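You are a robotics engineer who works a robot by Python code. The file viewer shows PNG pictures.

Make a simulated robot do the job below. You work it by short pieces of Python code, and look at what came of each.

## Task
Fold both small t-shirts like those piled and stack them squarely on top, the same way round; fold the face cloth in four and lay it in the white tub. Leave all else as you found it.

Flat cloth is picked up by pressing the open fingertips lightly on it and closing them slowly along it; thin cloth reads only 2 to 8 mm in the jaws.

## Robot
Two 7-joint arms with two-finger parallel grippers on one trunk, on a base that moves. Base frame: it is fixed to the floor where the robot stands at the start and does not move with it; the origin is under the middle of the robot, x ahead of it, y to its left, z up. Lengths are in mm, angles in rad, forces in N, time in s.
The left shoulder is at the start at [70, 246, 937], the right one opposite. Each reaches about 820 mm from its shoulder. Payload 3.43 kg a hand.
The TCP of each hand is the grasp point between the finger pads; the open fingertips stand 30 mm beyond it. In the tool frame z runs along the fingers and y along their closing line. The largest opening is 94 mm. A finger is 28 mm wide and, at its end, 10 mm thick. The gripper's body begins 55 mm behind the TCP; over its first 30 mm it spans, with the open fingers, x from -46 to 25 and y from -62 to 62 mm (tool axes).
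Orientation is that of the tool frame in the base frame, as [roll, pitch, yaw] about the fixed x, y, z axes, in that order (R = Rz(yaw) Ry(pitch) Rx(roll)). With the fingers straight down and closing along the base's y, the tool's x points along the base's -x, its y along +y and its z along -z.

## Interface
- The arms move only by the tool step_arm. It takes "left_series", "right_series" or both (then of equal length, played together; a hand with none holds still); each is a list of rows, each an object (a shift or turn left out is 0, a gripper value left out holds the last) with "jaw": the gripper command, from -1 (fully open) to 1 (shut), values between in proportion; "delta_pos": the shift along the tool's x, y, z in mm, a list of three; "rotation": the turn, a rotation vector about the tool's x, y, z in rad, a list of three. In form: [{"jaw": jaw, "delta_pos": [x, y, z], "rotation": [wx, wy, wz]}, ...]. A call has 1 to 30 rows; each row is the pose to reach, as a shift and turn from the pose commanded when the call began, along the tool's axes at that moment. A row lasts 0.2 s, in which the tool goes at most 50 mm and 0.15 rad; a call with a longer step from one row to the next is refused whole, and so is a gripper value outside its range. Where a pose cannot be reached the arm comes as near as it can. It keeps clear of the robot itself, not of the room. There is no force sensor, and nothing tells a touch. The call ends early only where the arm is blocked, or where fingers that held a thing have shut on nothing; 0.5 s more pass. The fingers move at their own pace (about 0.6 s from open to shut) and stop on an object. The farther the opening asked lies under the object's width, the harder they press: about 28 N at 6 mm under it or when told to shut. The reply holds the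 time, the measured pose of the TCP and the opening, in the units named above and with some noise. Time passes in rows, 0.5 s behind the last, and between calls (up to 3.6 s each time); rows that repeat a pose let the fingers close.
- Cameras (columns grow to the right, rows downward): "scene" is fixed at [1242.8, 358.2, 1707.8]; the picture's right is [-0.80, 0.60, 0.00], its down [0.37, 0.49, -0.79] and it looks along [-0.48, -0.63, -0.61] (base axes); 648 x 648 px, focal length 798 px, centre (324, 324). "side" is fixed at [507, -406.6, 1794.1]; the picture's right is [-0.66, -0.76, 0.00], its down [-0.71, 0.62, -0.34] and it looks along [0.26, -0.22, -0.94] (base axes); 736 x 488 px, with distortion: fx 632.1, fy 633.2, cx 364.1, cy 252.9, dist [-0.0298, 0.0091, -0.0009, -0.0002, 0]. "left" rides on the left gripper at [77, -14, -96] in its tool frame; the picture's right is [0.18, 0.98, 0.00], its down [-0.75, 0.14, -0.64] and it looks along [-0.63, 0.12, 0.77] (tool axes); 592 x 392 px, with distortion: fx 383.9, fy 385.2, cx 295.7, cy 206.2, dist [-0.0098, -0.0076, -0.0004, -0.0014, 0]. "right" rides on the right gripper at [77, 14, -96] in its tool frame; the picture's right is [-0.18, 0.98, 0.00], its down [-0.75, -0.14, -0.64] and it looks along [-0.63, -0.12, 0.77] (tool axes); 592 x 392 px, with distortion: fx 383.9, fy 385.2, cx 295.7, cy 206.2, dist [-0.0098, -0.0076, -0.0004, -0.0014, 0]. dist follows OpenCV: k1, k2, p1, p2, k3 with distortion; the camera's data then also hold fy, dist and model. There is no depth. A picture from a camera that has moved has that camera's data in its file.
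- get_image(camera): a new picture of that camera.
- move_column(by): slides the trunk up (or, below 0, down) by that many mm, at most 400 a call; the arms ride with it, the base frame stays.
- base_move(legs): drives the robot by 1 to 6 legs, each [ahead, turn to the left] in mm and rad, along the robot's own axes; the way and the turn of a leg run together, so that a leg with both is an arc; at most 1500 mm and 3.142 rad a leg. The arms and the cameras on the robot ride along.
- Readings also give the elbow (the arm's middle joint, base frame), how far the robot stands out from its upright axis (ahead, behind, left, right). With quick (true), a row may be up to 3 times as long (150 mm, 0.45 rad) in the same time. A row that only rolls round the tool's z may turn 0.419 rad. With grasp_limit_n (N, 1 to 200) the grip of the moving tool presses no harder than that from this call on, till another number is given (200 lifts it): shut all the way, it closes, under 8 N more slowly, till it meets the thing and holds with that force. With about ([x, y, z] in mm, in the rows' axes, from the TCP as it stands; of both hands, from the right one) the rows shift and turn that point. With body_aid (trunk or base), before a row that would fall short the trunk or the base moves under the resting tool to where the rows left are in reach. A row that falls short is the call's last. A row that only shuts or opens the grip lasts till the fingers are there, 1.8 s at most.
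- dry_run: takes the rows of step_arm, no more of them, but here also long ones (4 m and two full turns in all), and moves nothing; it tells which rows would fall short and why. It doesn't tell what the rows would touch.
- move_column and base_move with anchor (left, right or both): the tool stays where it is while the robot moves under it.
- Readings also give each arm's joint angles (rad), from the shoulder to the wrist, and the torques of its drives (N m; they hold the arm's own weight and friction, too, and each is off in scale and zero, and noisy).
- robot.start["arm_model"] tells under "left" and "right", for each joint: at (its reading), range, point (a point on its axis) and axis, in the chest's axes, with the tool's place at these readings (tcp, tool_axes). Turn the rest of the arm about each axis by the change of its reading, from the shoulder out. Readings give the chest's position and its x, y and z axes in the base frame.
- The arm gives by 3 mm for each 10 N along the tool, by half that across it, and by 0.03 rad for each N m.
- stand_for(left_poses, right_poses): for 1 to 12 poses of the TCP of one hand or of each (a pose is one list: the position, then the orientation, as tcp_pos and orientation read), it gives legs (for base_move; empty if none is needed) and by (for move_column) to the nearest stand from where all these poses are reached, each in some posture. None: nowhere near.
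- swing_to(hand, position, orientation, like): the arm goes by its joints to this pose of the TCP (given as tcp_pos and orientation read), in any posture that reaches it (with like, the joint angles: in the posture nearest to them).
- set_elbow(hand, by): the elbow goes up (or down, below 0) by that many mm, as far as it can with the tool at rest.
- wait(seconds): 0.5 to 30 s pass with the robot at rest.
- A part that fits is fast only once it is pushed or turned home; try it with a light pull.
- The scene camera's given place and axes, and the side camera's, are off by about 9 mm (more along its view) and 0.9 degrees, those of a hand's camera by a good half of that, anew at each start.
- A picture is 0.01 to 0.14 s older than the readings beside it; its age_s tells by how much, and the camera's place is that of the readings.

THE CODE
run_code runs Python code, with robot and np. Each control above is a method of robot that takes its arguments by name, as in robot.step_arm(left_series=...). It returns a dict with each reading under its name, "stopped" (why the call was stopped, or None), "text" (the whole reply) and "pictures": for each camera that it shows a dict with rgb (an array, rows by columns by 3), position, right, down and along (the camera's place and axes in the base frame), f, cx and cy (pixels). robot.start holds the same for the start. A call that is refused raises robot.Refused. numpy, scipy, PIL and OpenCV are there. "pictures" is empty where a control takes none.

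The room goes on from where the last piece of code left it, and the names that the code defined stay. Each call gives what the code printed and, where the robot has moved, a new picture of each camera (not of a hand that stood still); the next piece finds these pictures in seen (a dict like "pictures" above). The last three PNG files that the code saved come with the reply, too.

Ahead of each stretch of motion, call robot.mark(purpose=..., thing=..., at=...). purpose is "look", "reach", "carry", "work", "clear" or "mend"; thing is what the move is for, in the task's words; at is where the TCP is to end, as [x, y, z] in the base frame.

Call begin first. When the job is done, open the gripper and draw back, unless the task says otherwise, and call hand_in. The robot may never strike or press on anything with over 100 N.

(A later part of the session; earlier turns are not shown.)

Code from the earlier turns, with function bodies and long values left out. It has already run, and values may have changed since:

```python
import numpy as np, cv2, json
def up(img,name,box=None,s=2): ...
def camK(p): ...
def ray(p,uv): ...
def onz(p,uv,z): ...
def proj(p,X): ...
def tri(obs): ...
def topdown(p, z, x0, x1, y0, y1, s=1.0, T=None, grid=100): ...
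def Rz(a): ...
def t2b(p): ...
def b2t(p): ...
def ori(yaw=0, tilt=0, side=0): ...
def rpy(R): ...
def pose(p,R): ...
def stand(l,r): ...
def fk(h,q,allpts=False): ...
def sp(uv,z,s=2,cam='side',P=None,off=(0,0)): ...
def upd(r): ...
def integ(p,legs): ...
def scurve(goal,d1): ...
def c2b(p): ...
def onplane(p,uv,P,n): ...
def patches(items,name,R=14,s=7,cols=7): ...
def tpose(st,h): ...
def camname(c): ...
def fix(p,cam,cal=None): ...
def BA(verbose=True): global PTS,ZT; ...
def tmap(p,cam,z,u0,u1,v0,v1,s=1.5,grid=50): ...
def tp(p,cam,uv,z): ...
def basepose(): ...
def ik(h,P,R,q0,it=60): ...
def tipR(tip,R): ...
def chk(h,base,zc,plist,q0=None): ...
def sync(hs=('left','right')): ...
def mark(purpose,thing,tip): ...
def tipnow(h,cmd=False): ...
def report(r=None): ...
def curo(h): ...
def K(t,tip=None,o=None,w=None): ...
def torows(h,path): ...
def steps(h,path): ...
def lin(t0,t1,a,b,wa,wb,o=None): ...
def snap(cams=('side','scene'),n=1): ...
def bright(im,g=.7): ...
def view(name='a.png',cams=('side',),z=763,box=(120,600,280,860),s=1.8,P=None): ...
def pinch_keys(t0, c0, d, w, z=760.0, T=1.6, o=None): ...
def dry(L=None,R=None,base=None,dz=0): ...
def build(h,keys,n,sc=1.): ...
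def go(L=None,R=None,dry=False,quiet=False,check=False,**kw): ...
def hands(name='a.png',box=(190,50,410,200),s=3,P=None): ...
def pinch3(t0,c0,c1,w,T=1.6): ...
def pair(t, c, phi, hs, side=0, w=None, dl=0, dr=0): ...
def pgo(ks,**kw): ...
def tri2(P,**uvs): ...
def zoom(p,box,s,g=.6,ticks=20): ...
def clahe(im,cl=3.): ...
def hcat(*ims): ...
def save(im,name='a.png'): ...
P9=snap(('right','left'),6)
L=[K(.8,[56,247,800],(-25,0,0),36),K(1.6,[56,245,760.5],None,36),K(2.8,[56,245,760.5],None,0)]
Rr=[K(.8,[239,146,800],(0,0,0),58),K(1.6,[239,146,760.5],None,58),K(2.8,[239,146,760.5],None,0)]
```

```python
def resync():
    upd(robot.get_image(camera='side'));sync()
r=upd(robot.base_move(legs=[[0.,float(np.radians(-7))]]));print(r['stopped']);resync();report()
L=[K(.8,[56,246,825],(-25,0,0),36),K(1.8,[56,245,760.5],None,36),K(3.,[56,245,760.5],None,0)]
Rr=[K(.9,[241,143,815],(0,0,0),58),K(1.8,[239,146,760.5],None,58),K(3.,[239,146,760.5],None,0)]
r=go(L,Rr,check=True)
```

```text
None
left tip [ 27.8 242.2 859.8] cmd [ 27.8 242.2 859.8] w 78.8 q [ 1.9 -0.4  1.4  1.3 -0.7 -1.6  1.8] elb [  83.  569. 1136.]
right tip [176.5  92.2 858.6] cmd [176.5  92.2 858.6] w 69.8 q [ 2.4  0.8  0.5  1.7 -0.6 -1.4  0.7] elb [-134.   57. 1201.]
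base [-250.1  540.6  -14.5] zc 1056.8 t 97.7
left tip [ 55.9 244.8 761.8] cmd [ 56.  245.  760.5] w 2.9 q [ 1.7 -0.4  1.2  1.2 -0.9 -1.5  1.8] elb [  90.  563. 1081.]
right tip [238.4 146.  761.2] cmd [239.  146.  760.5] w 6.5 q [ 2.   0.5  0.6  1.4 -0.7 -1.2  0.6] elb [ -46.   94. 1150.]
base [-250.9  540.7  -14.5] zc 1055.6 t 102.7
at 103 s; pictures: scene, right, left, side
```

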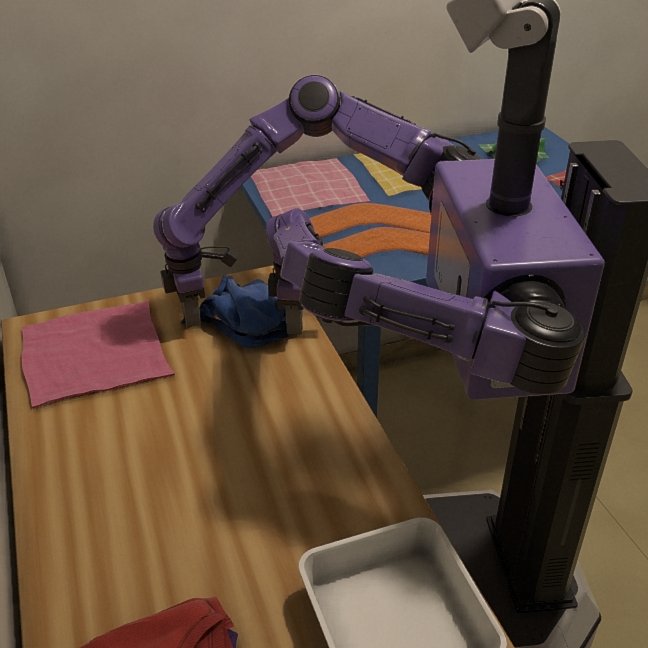

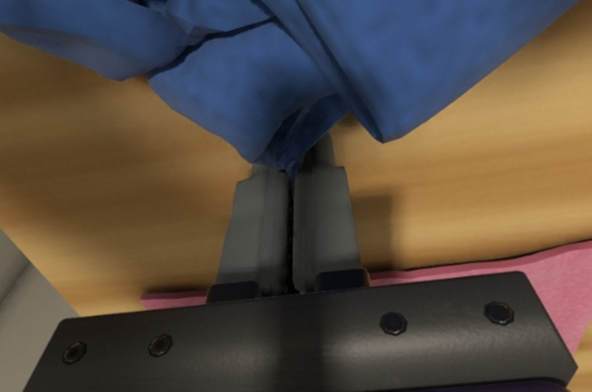

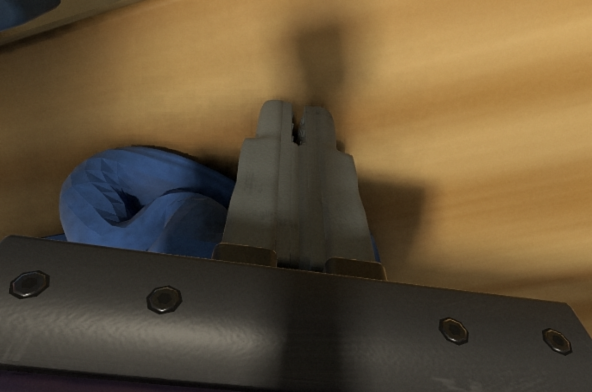

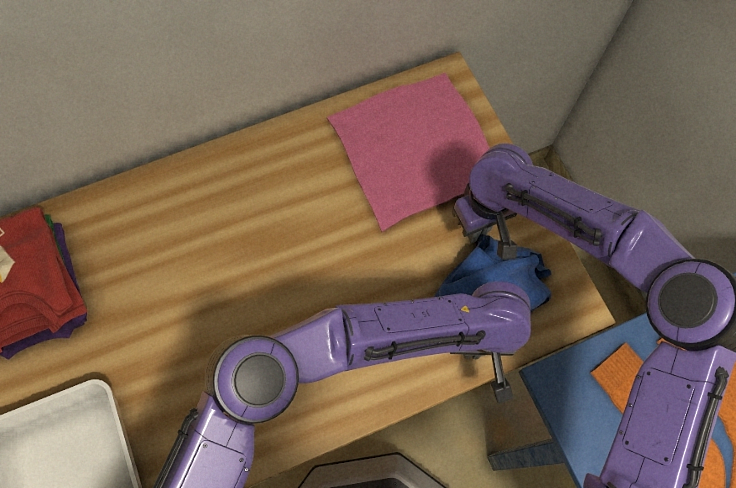

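```python
L=[K(1.,[70,285,860]),K(2.4,[140,450,1020]),K(4.,[225,640,1170],(-25,10,0))]
Rr=[K(1.,[225,150,870]),K(2.4,[215,240,1030]),K(4.,[225,345,1170],(15,10,0))]
mark('work','blue t-shirt',[225,640,1170])
r=go(L,Rr,check=True)
```

```text
left tip [ 223.3  637.7 1170. ] cmd [ 225.  640. 1170.] w 3.1 q [ 2.5  0.8  1.4  1.7 -0.1 -2.4  1.6] elb [  57.  918. 1227.]
right tip [ 224.5  350.2 1170.5] cmd [ 225.  345. 1170.] w 7.3 q [ 2.7  0.2  0.9  1.2  0.1 -1.9  0.8] elb [-111.  205. 1303.]
base [-250.1  540.9  -14.5] zc 1057.1 t 107.2
at 107 s; pictures: scene, right, left, side
```

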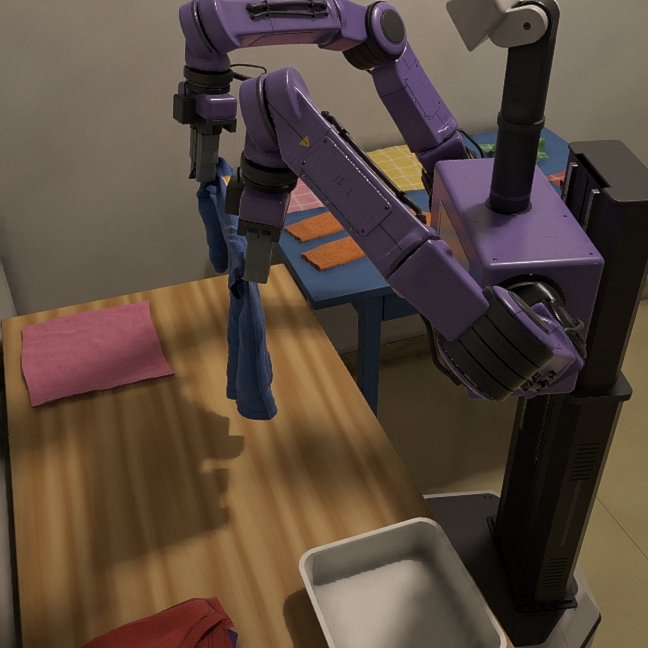

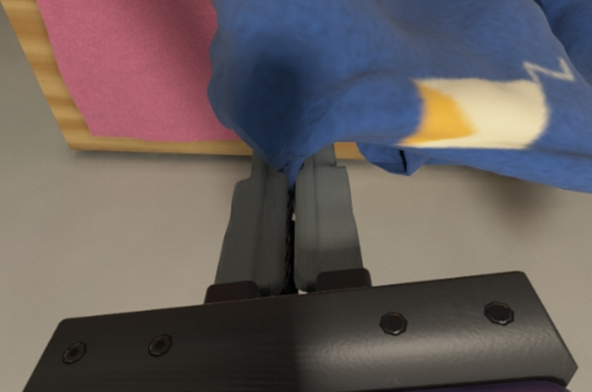

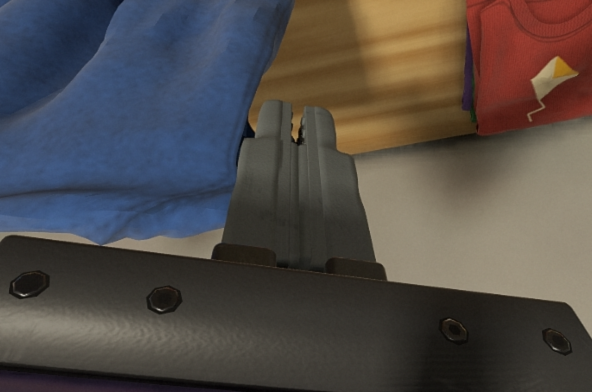

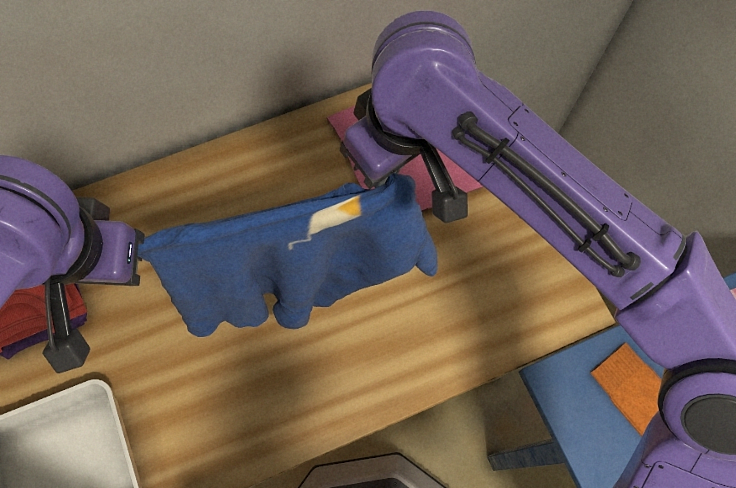

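```python
P10=dict(seen)
save(clahe(hcat(zoom(P10['side'],(120,160,460,350),3,.55),zoom(P10['scene'],(180,140,300,430),3,.5))),'a.png')
save(clahe(hcat(zoom(P10['right'],(190,0,592,220),2,.55),zoom(P10['left'],(0,0,330,260),2,.55))),'b.png')
```

```text
at 107 s; pictures: a.png, b.png
```

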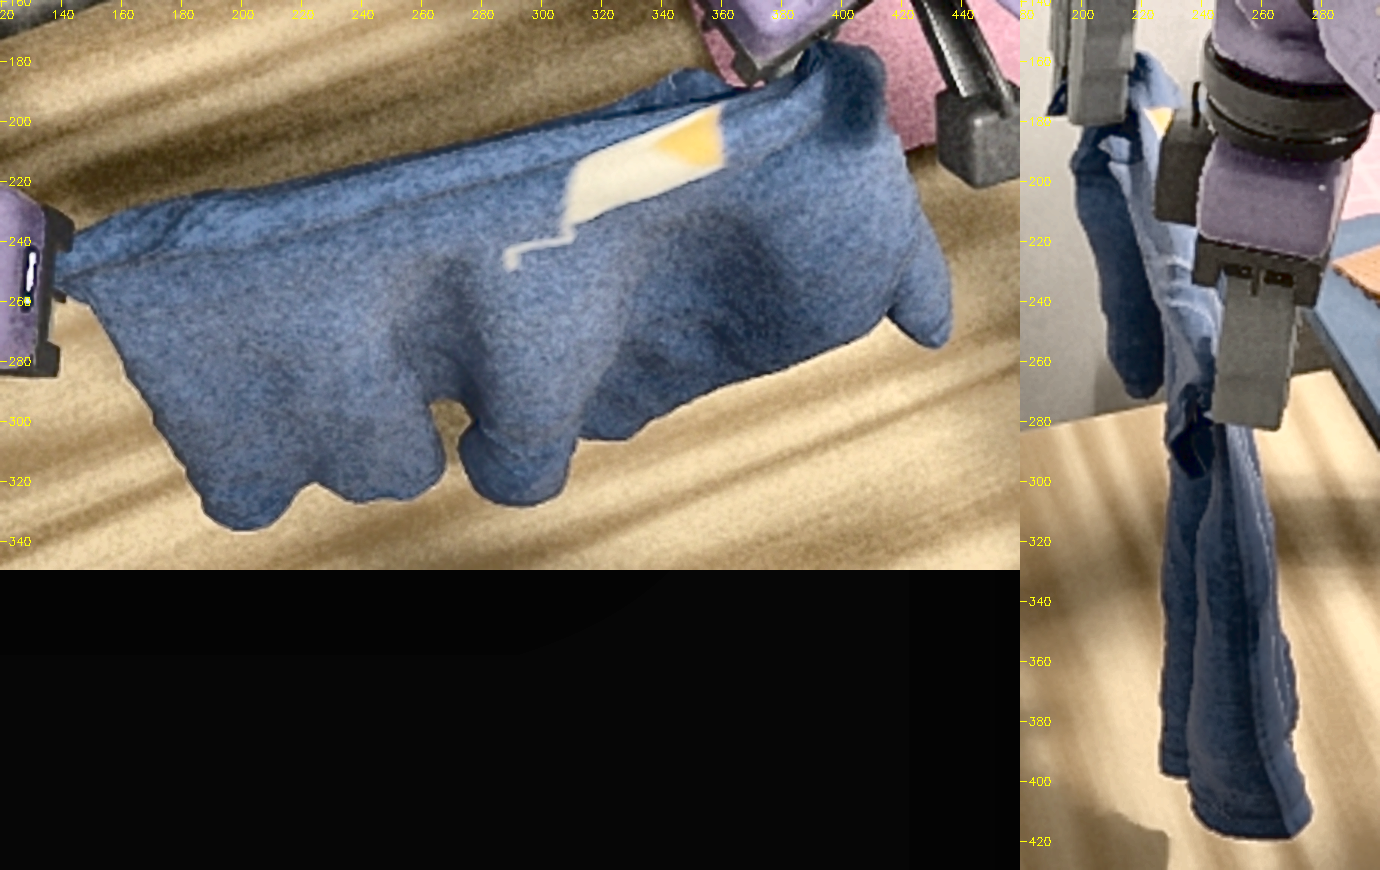

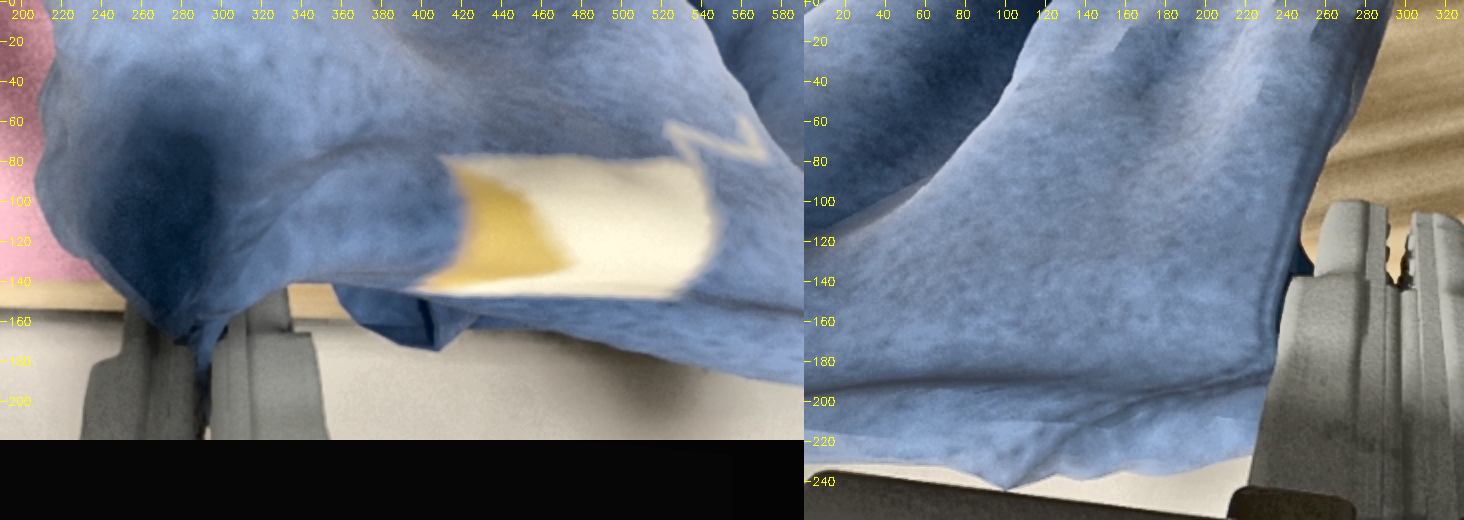

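```python
b=basepose();mark('work','blue t-shirt',[140,690,785])
r=upd(robot.base_move(legs=[[70.,float(-b[2])]]));print(r['stopped']);resync();report();print(curo('left'),curo('right'))
L=[K(1.2,[335,700,1165],(-15,20,0)),K(2.,[335,695,1085]),K(3.,[262,690,950]),K(3.8,[195,690,850]),K(4.6,[150,690,785],(-15,5,0))]
Rr=[K(1.2,[365,428,1165],(25,20,0)),K(2.,[355,420,1085]),K(3.,[275,415,950]),K(3.8,[200,412,850]),K(4.6,[150,412,785],(20,5,0))]
r=go(L,Rr,check=True)
```

```text
None
left tip [ 253.4  743.3 1170.9] cmd [ 253.4  743.3 1170.9] w 3.1 q [ 2.5  0.8  1.4  1.7 -0.1 -2.4  1.6] elb [  23.  973. 1227.]
right tip [ 325.9  465.2 1170.8] cmd [ 325.9  465.2 1170.8] w 7.2 q [ 2.7  0.2  0.9  1.2  0.1 -1.9  0.8] elb [  38.  241. 1303.]
base [-180.9  531.3   -0.1] zc 1057.1 t 110.0
[-11.2   9.8  -0.2] [28.9 10.3  0.9]
left tip [150.  689.3 786.1] cmd [150. 690. 785.] w 3.0 q [ 1.7  1.1  1.3  2.5 -1.3 -1.6  1.7] elb [  57. 1016. 1068.]
right tip [152.7 415.  786.7] cmd [150. 412. 785.] w 6.9 q [ 2.6  0.2  0.5  2.4 -1.  -0.6  1.3] elb [  62.  234. 1285.]
base [-180.6  531.6   -0.1] zc 1057.4 t 115.9
at 116 s; pictures: scene, right, left, side
```

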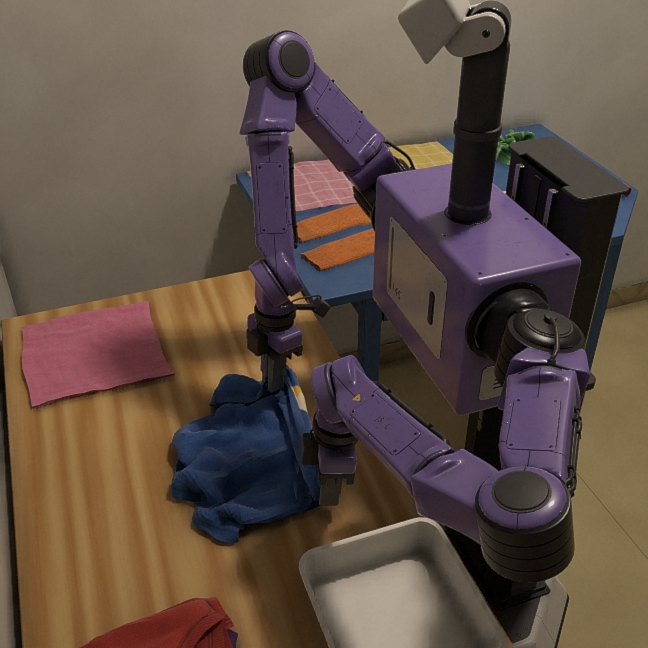

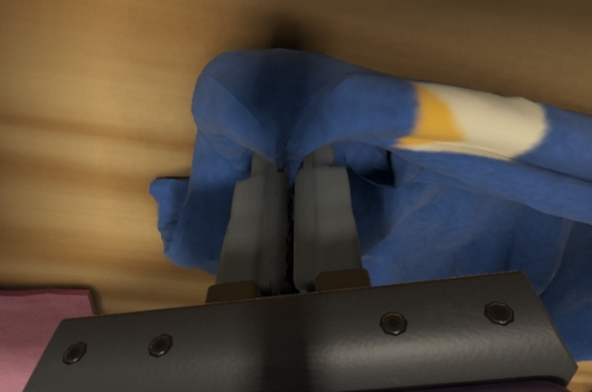

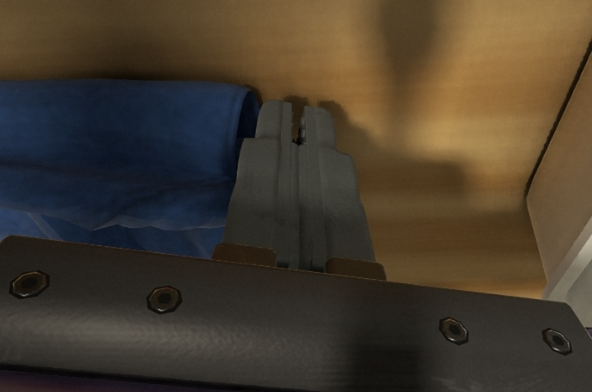

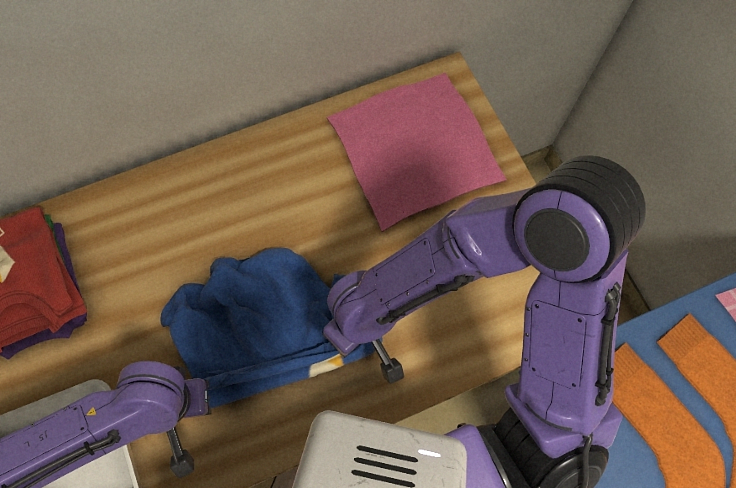

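```python
L=[K(.4,None,None,35),K(.6,[150,690,790]),K(2.,[130,660,950],(-20,-5,0),60)]
Rr=[K(.4,None,None,35),K(.6,[150,412,790]),K(2.,[130,385,950],(20,-5,0),60)]
mark('clear','blue t-shirt',[130,660,950])
r=go(L,Rr,check=True)
if r:
    P11=snap(('side','scene','left','right'),5)
    save(clahe(hcat(zoom(P11['side'],(150,230,400,420),3,.55),zoom(P11['scene'],(160,360,345,555),3,.5))),'a.png')
```

```text
left tip [130.  660.2 950.5] cmd [130. 660. 950.] w 60.0 q [ 2.1  0.9  1.4  2.3 -0.4 -2.   1.7] elb [  71.  980. 1162.]
right tip [130.1 385.3 950. ] cmd [130. 385. 950.] w 60.0 q [ 2.8  0.7  0.8  2.3 -0.3 -1.5  1.2] elb [  -7.  109. 1264.]
base [-180.7  531.6   -0.1] zc 1057.0 t 119.6
at 120 s; pictures: scene, right, left, side, a.png
```

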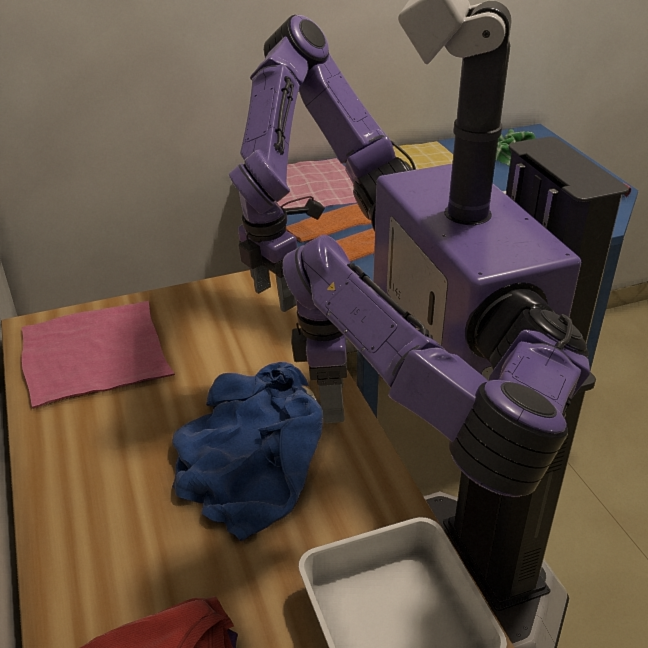

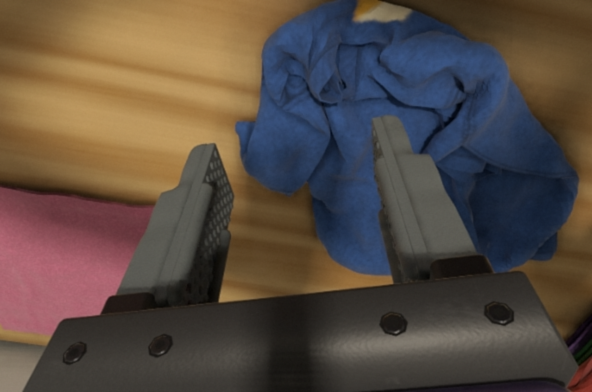

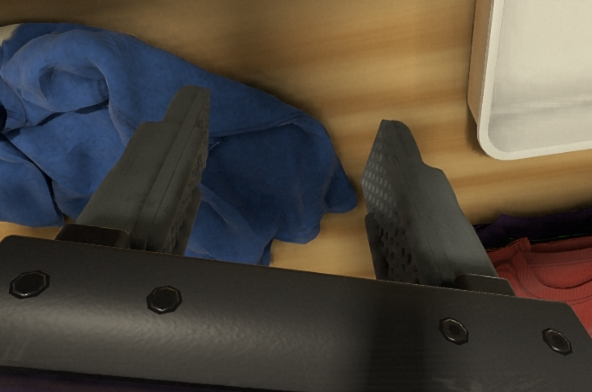

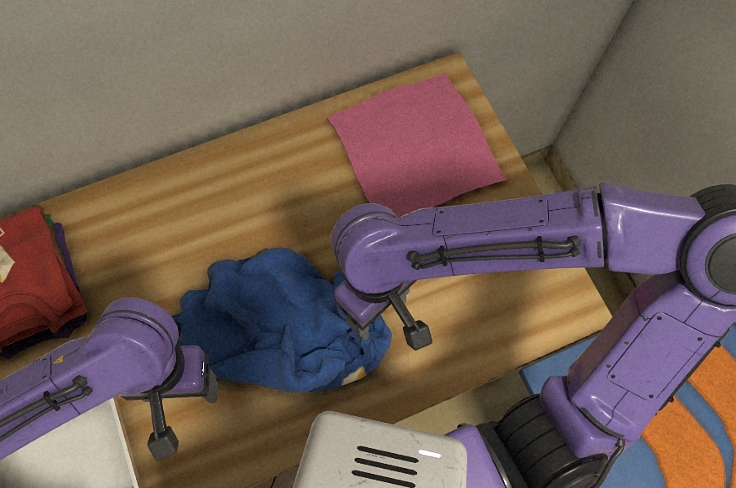

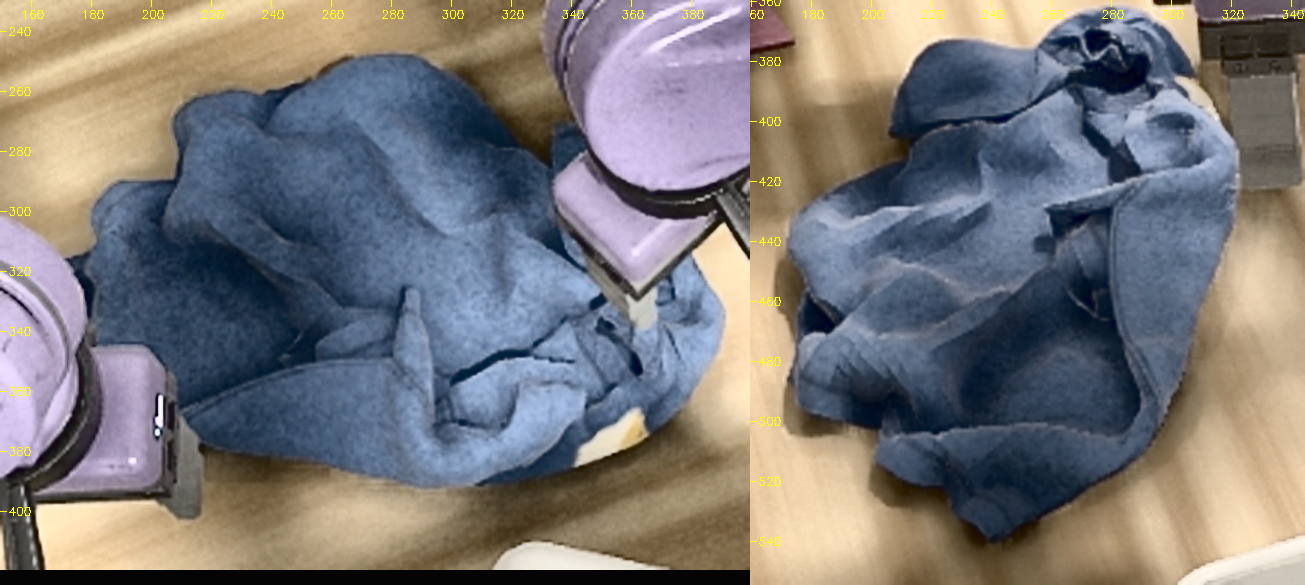

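```python
def enh(p,box,s):
    im=p['rgb'][box[1]:box[3],box[0]:box[2]].astype(np.float32)
    g=np.log(im[...,2]+im[...,1]+8);hp=g-cv2.GaussianBlur(g,(0,0),9)
    blue=(im[...,2]>im[...,0]*1.15)
    o=np.clip(140+hp*420+(g-np.median(g[blue]))*50,0,255)
    out=np.where(blue[...,None],np.stack([o*.8,o*.9,o],2),im*.7).astype(np.uint8)
    q=dict(p);rgb=p['rgb'].copy();rgb[box[1]:box[3],box[0]:box[2]]=out;q['rgb']=rgb
    return zoom(q,box,s,1.)
save(enh(P11['right'],(225,0,592,285),4),'a.png')
save(enh(P11['left'],(0,10,370,275),3),'b.png')
```

```text
at 120 s; pictures: a.png, b.png
```

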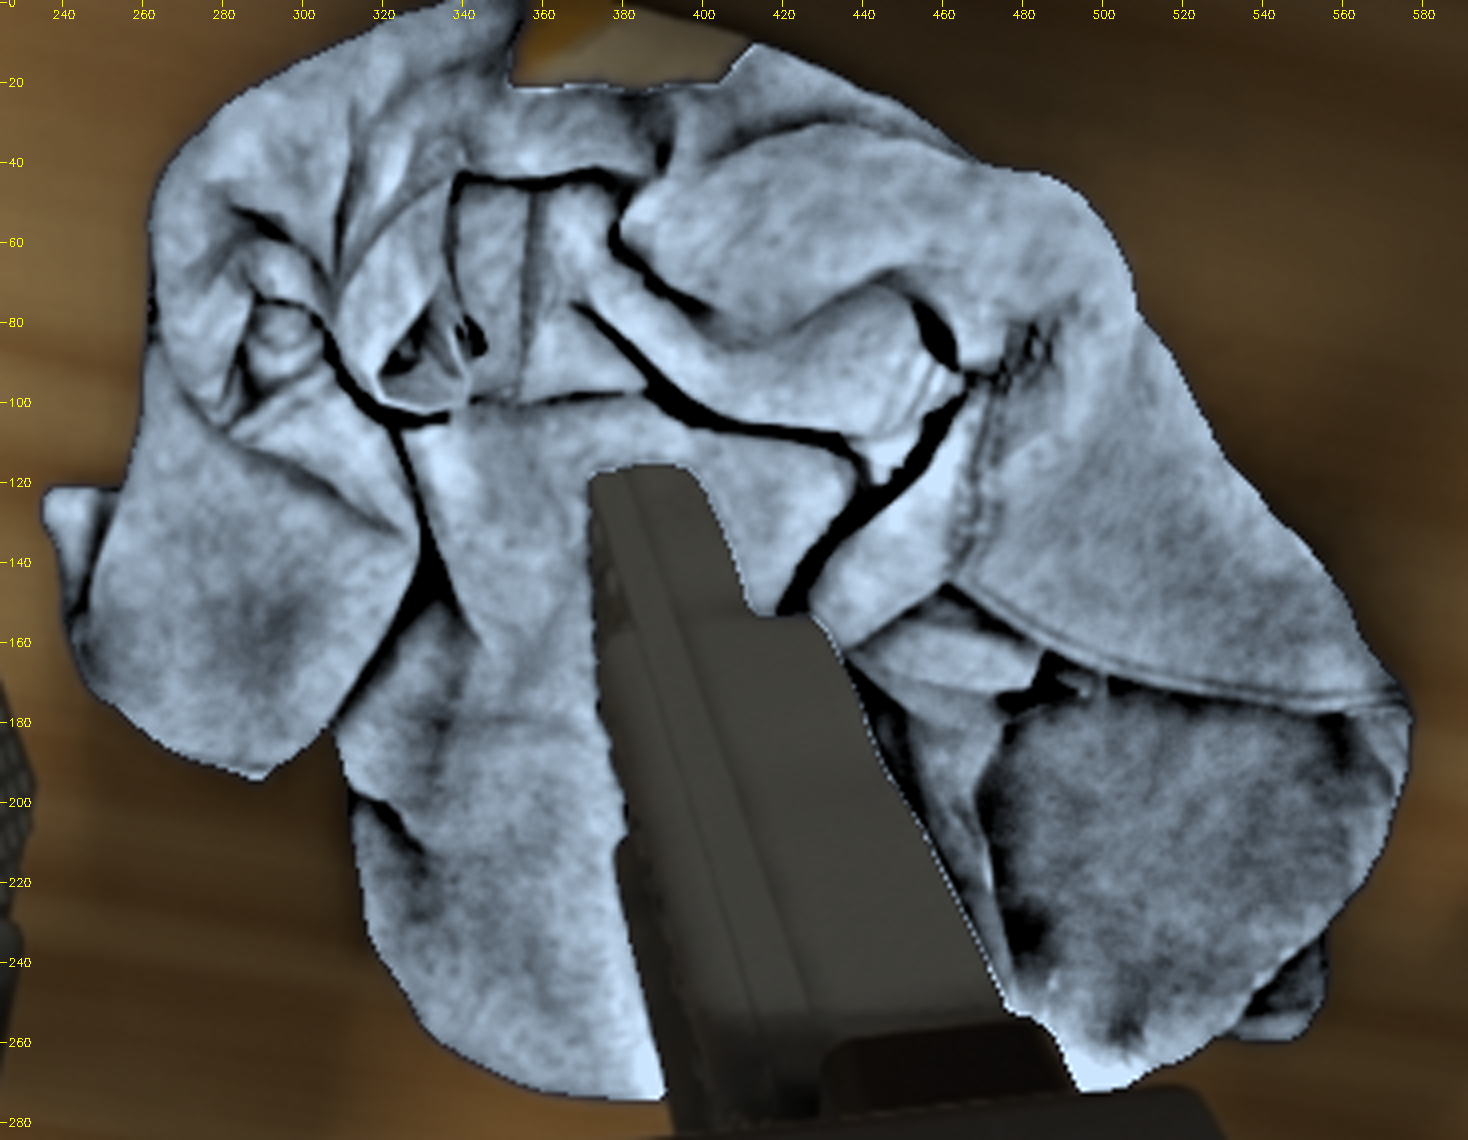

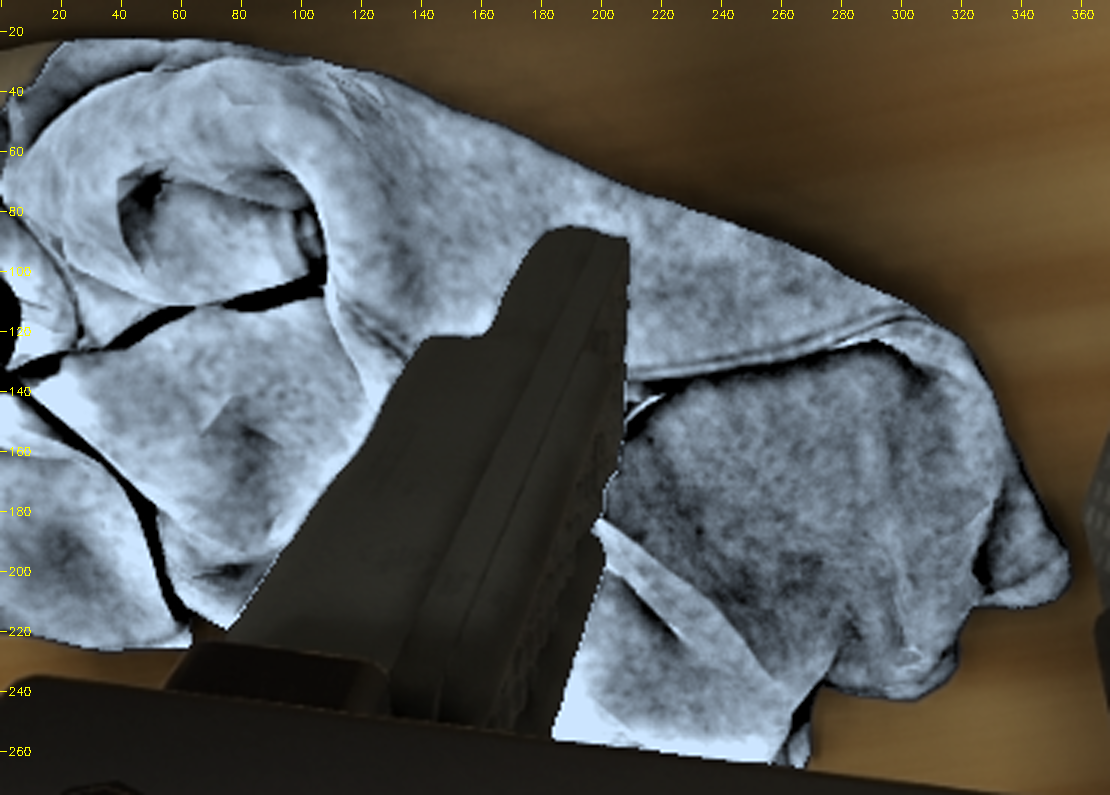

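```python
save(hcat(enh(P11['side'],(240,305,330,395),7),enh(P11['scene'],(245,405,325,485),7)),'a.png')
print(tri2(P11,side=(285,326),scene=(259,429),right=(432,160)))
print(tri2(P11,side=(281,349),scene=(281,429),right=(461,146)))
print(tri2(P11,side=(294,374),right=(466,92),left=(109,104)))
print(tri2(P11,side=(254,344),scene=(266,452)))
```

```text
(array([202.9, 513. , 787.2]), [4.4, 2.8, 7.2])
(array([173.7, 530.6, 794.7]), [1.4, 0.8, 1.7])
(array([135.7, 520.4, 795.7]), [9.7, 5.7, 12.6])
(array([204.5, 565.2, 783.7]), [5.2, 5.2])
at 120 s; pictures: a.png
```

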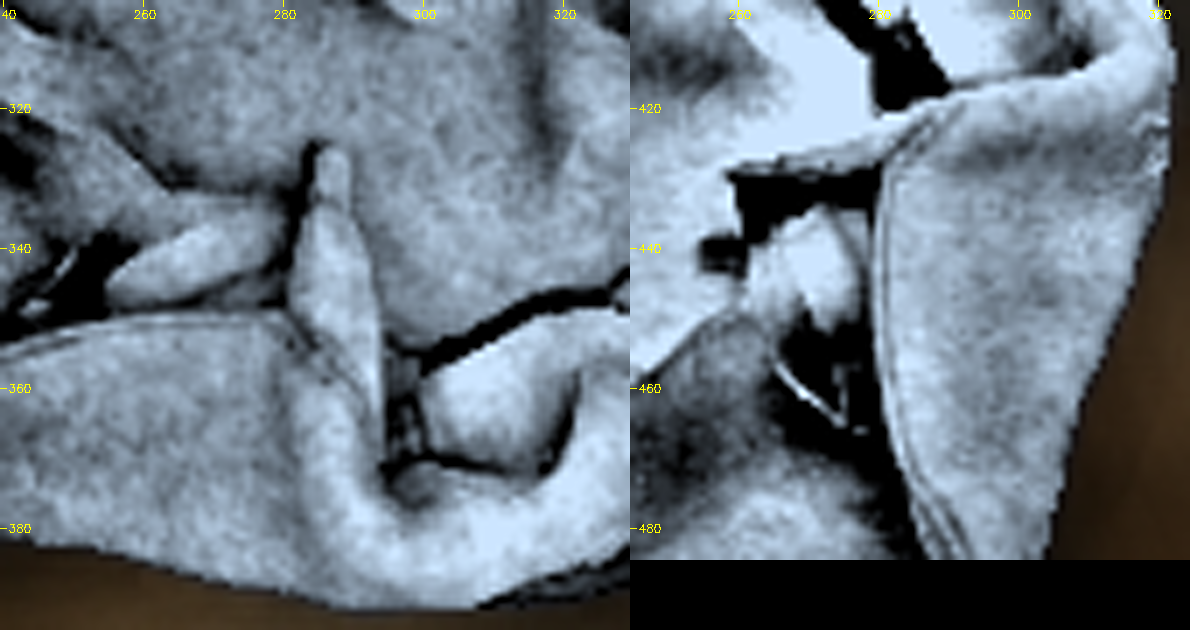

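```python
P12=snap(('left','scene'),10)
save(hcat(enh(P12['left'],(240,100,370,270),5),enh(P12['scene'],(165,460,305,550),6)),'a.png')
print(tri2(P12,left=(355,201),scene=(241,541)),tri2(P12,left=(305,242),scene=(203,513)),tri2(P12,left=(300,113),scene=(289,507)))
```

```text
(array([291.1, 699.2, 764. ]), [2.1, 2.1]) (array([330.3, 640.5, 773.4]), [1.1, 1.1]) (array([200.1, 656.3, 750.4]), [2.1, 2.1])
at 120 s; pictures: a.png
```

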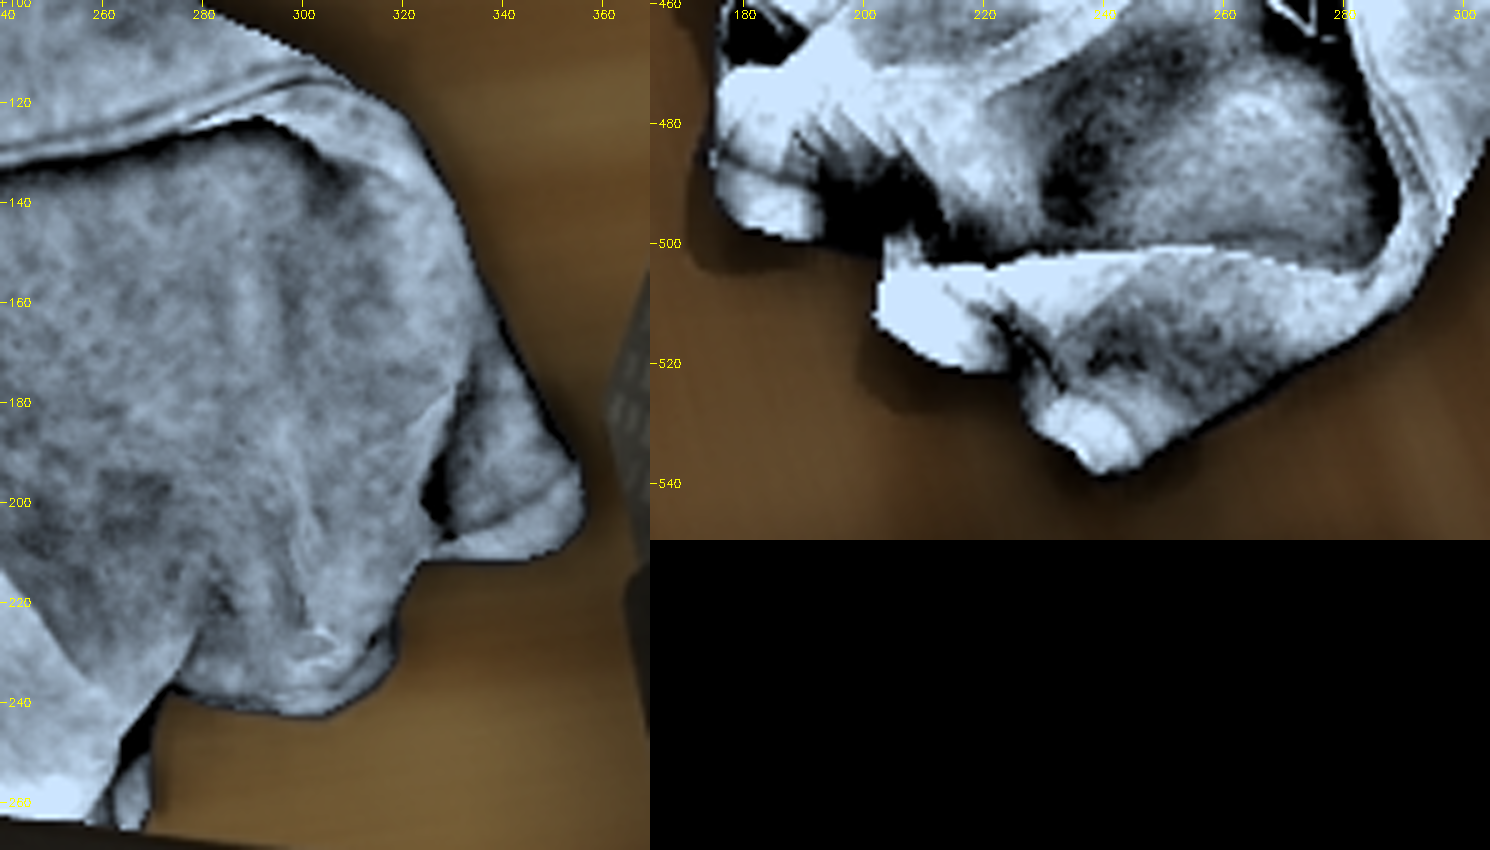

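```python
save(bright(hcat(tmap(P12['left'],'left',770,180,360,590,750,4,grid=20),tmap(P12['scene'],'scene',770,180,360,590,750,4,grid=20)),.5))
```

```text
at 120 s; pictures: a.png
```

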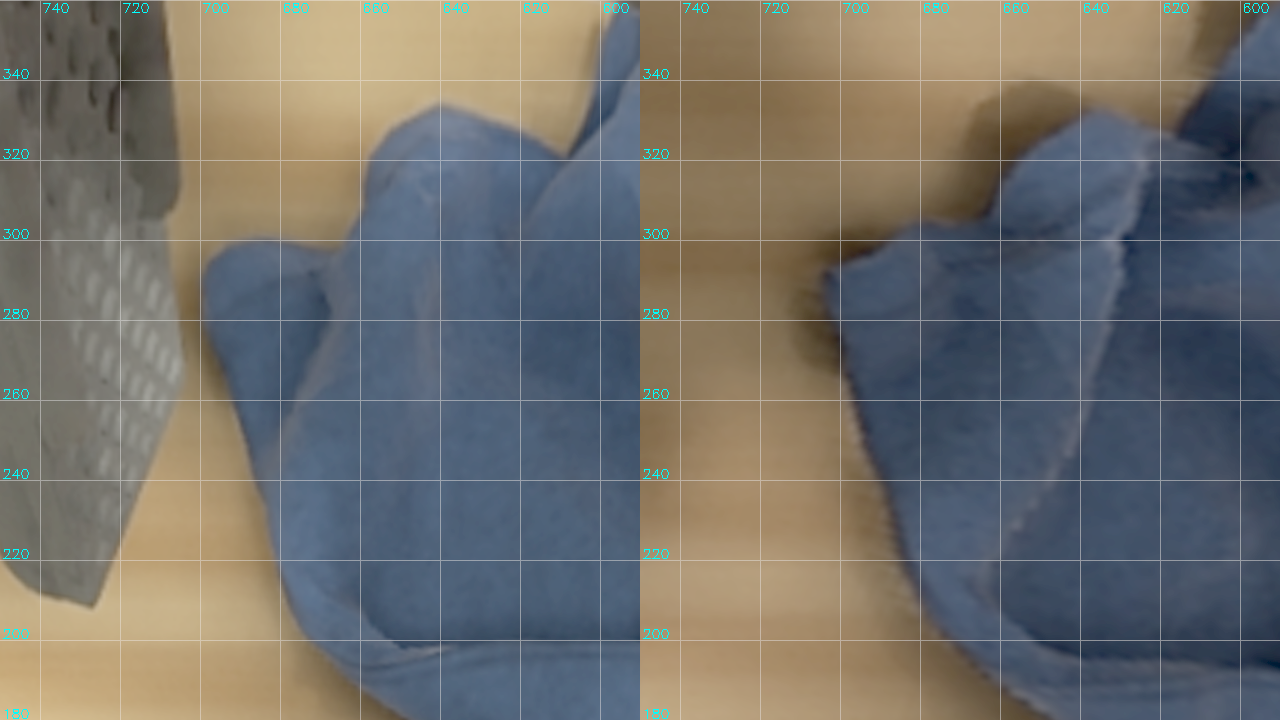

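```python
sync()
L=[K(2.,[215,900,990],(-60,10,0),70)]
Rr=[K(1.4,[235,545,910]),K(2.4,[294,672,820],(15,0,0),62),K(3.2,[295,675,761.5],None,62),K(4.6,[295,675,761.5],None,0)]
mark('reach','blue t-shirt',[295,675,761])
r=go(L,Rr,check=True)
```

```text
left tip [215. 900. 989.] cmd [215. 900. 990.] w 69.0 q [ 2.1  1.6  1.5  2.1 -0.4 -2.3  0.4] elb [ -80. 1066. 1072.]
right tip [295.2 673.8 762.7] cmd [295.  675.  761.5] w 4.5 q [ 1.8 -0.3  0.9  1.1 -0.6 -1.3  1.3] elb [ 150.  400. 1110.]
base [-181.5  531.4   -0.1] zc 1057.3 t 125.7
at 126 s; pictures: scene, right, left, side
```

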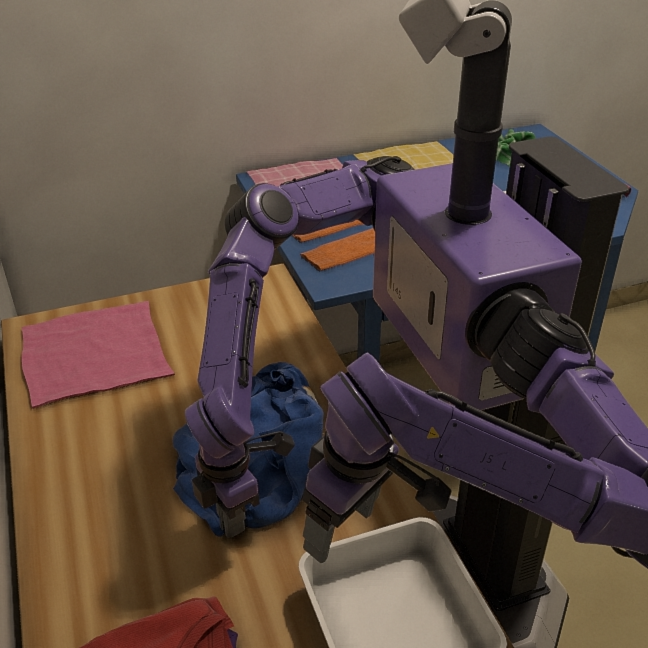

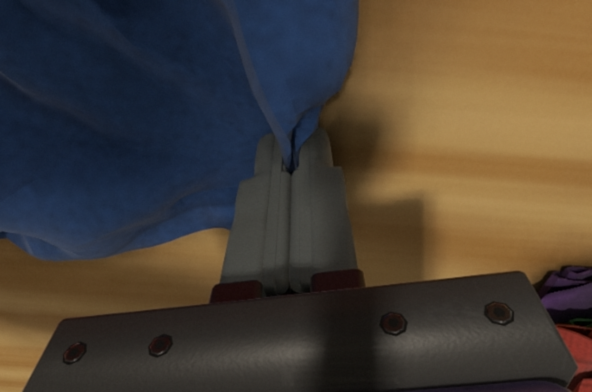

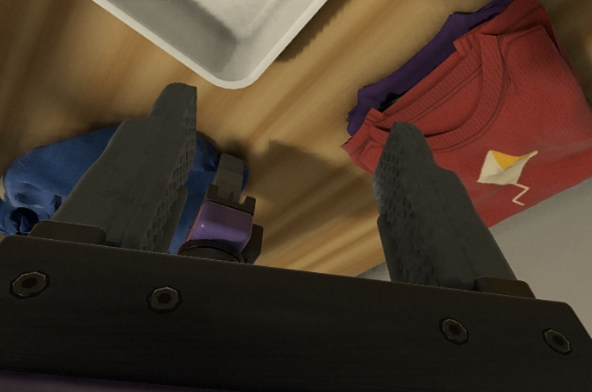

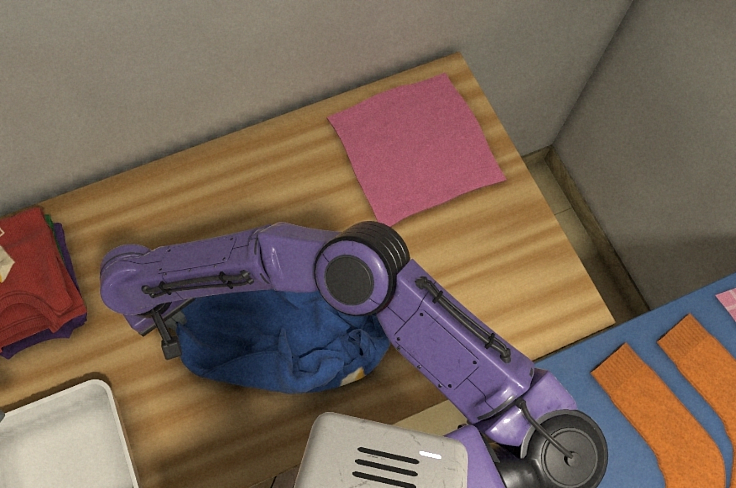

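```python
L=[K(1.5,[250,905,1010]),K(4.4,[285,880,1040],(-90,52,0),70)]
Rr=[K(1.,[285,640,870]),K(2.4,[270,540,1090],(20,20,0)),K(4.4,[285,470,1375],(25,52,0))]
mark('work','blue t-shirt',[285,470,1375])
r=go(L,Rr,check=True)
```

```text
left tip [ 286.   879.9 1038.1] cmd [ 285.  880. 1040.] w 69.0 q [ 2.   1.4  1.5  1.5  0.1 -2.  -0.6] elb [ -36. 1058. 1083.]
right tip [ 287.   471.3 1374. ] cmd [ 285.  470. 1375.] w 4.5 q [ 2.7  0.5  1.4  1.3 -0.6 -1.7  1.1] elb [  -3.  171. 1302.]
base [-180.6  531.8   -0.1] zc 1057.2 t 130.7
at 131 s; pictures: scene, right, left, side
```

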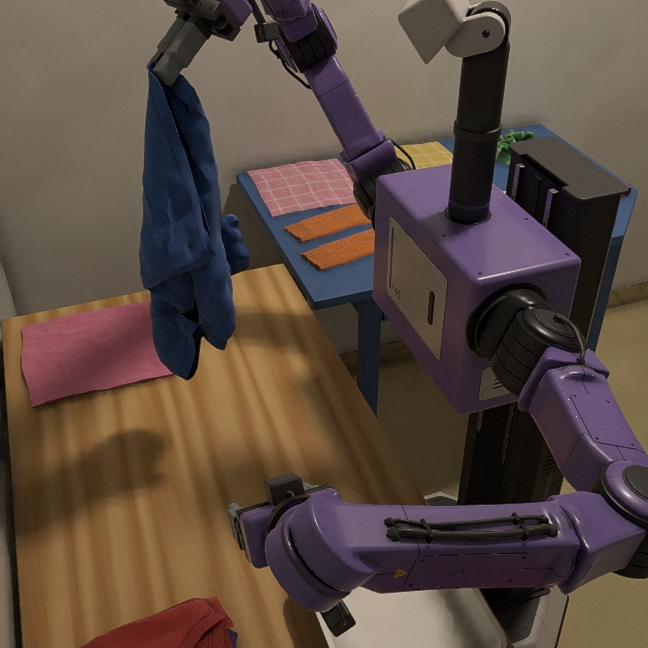

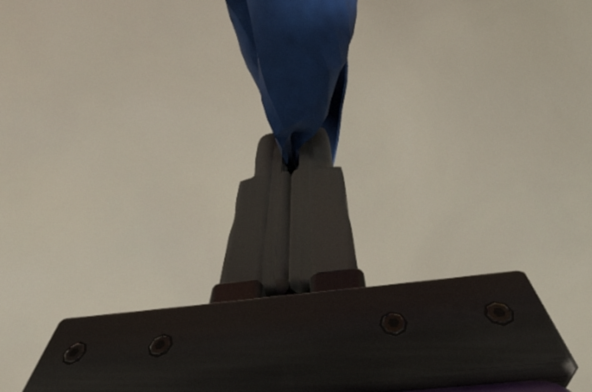

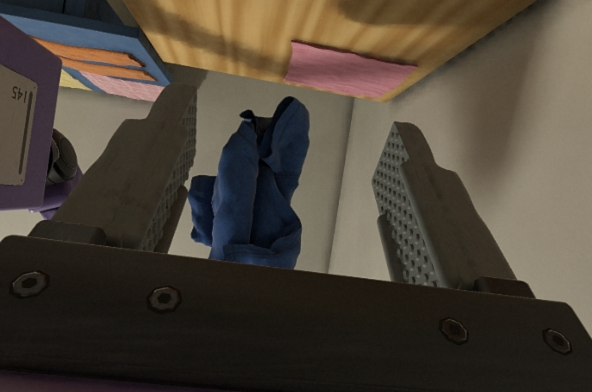

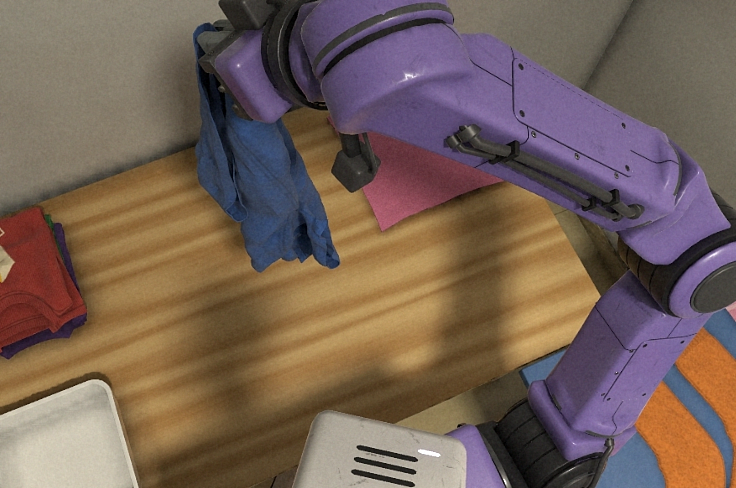

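```python
P13=snap(('scene','left','side'),10)
a=enh(P13['scene'],(125,55,265,390),3.2)
b=enh(P13['left'],(175,85,325,275),4)
c=enh(P13['side'],(185,15,350,280),3)
save(hcat(a,b,c),'a.png')
```

```text
at 133 s; pictures: a.png
```

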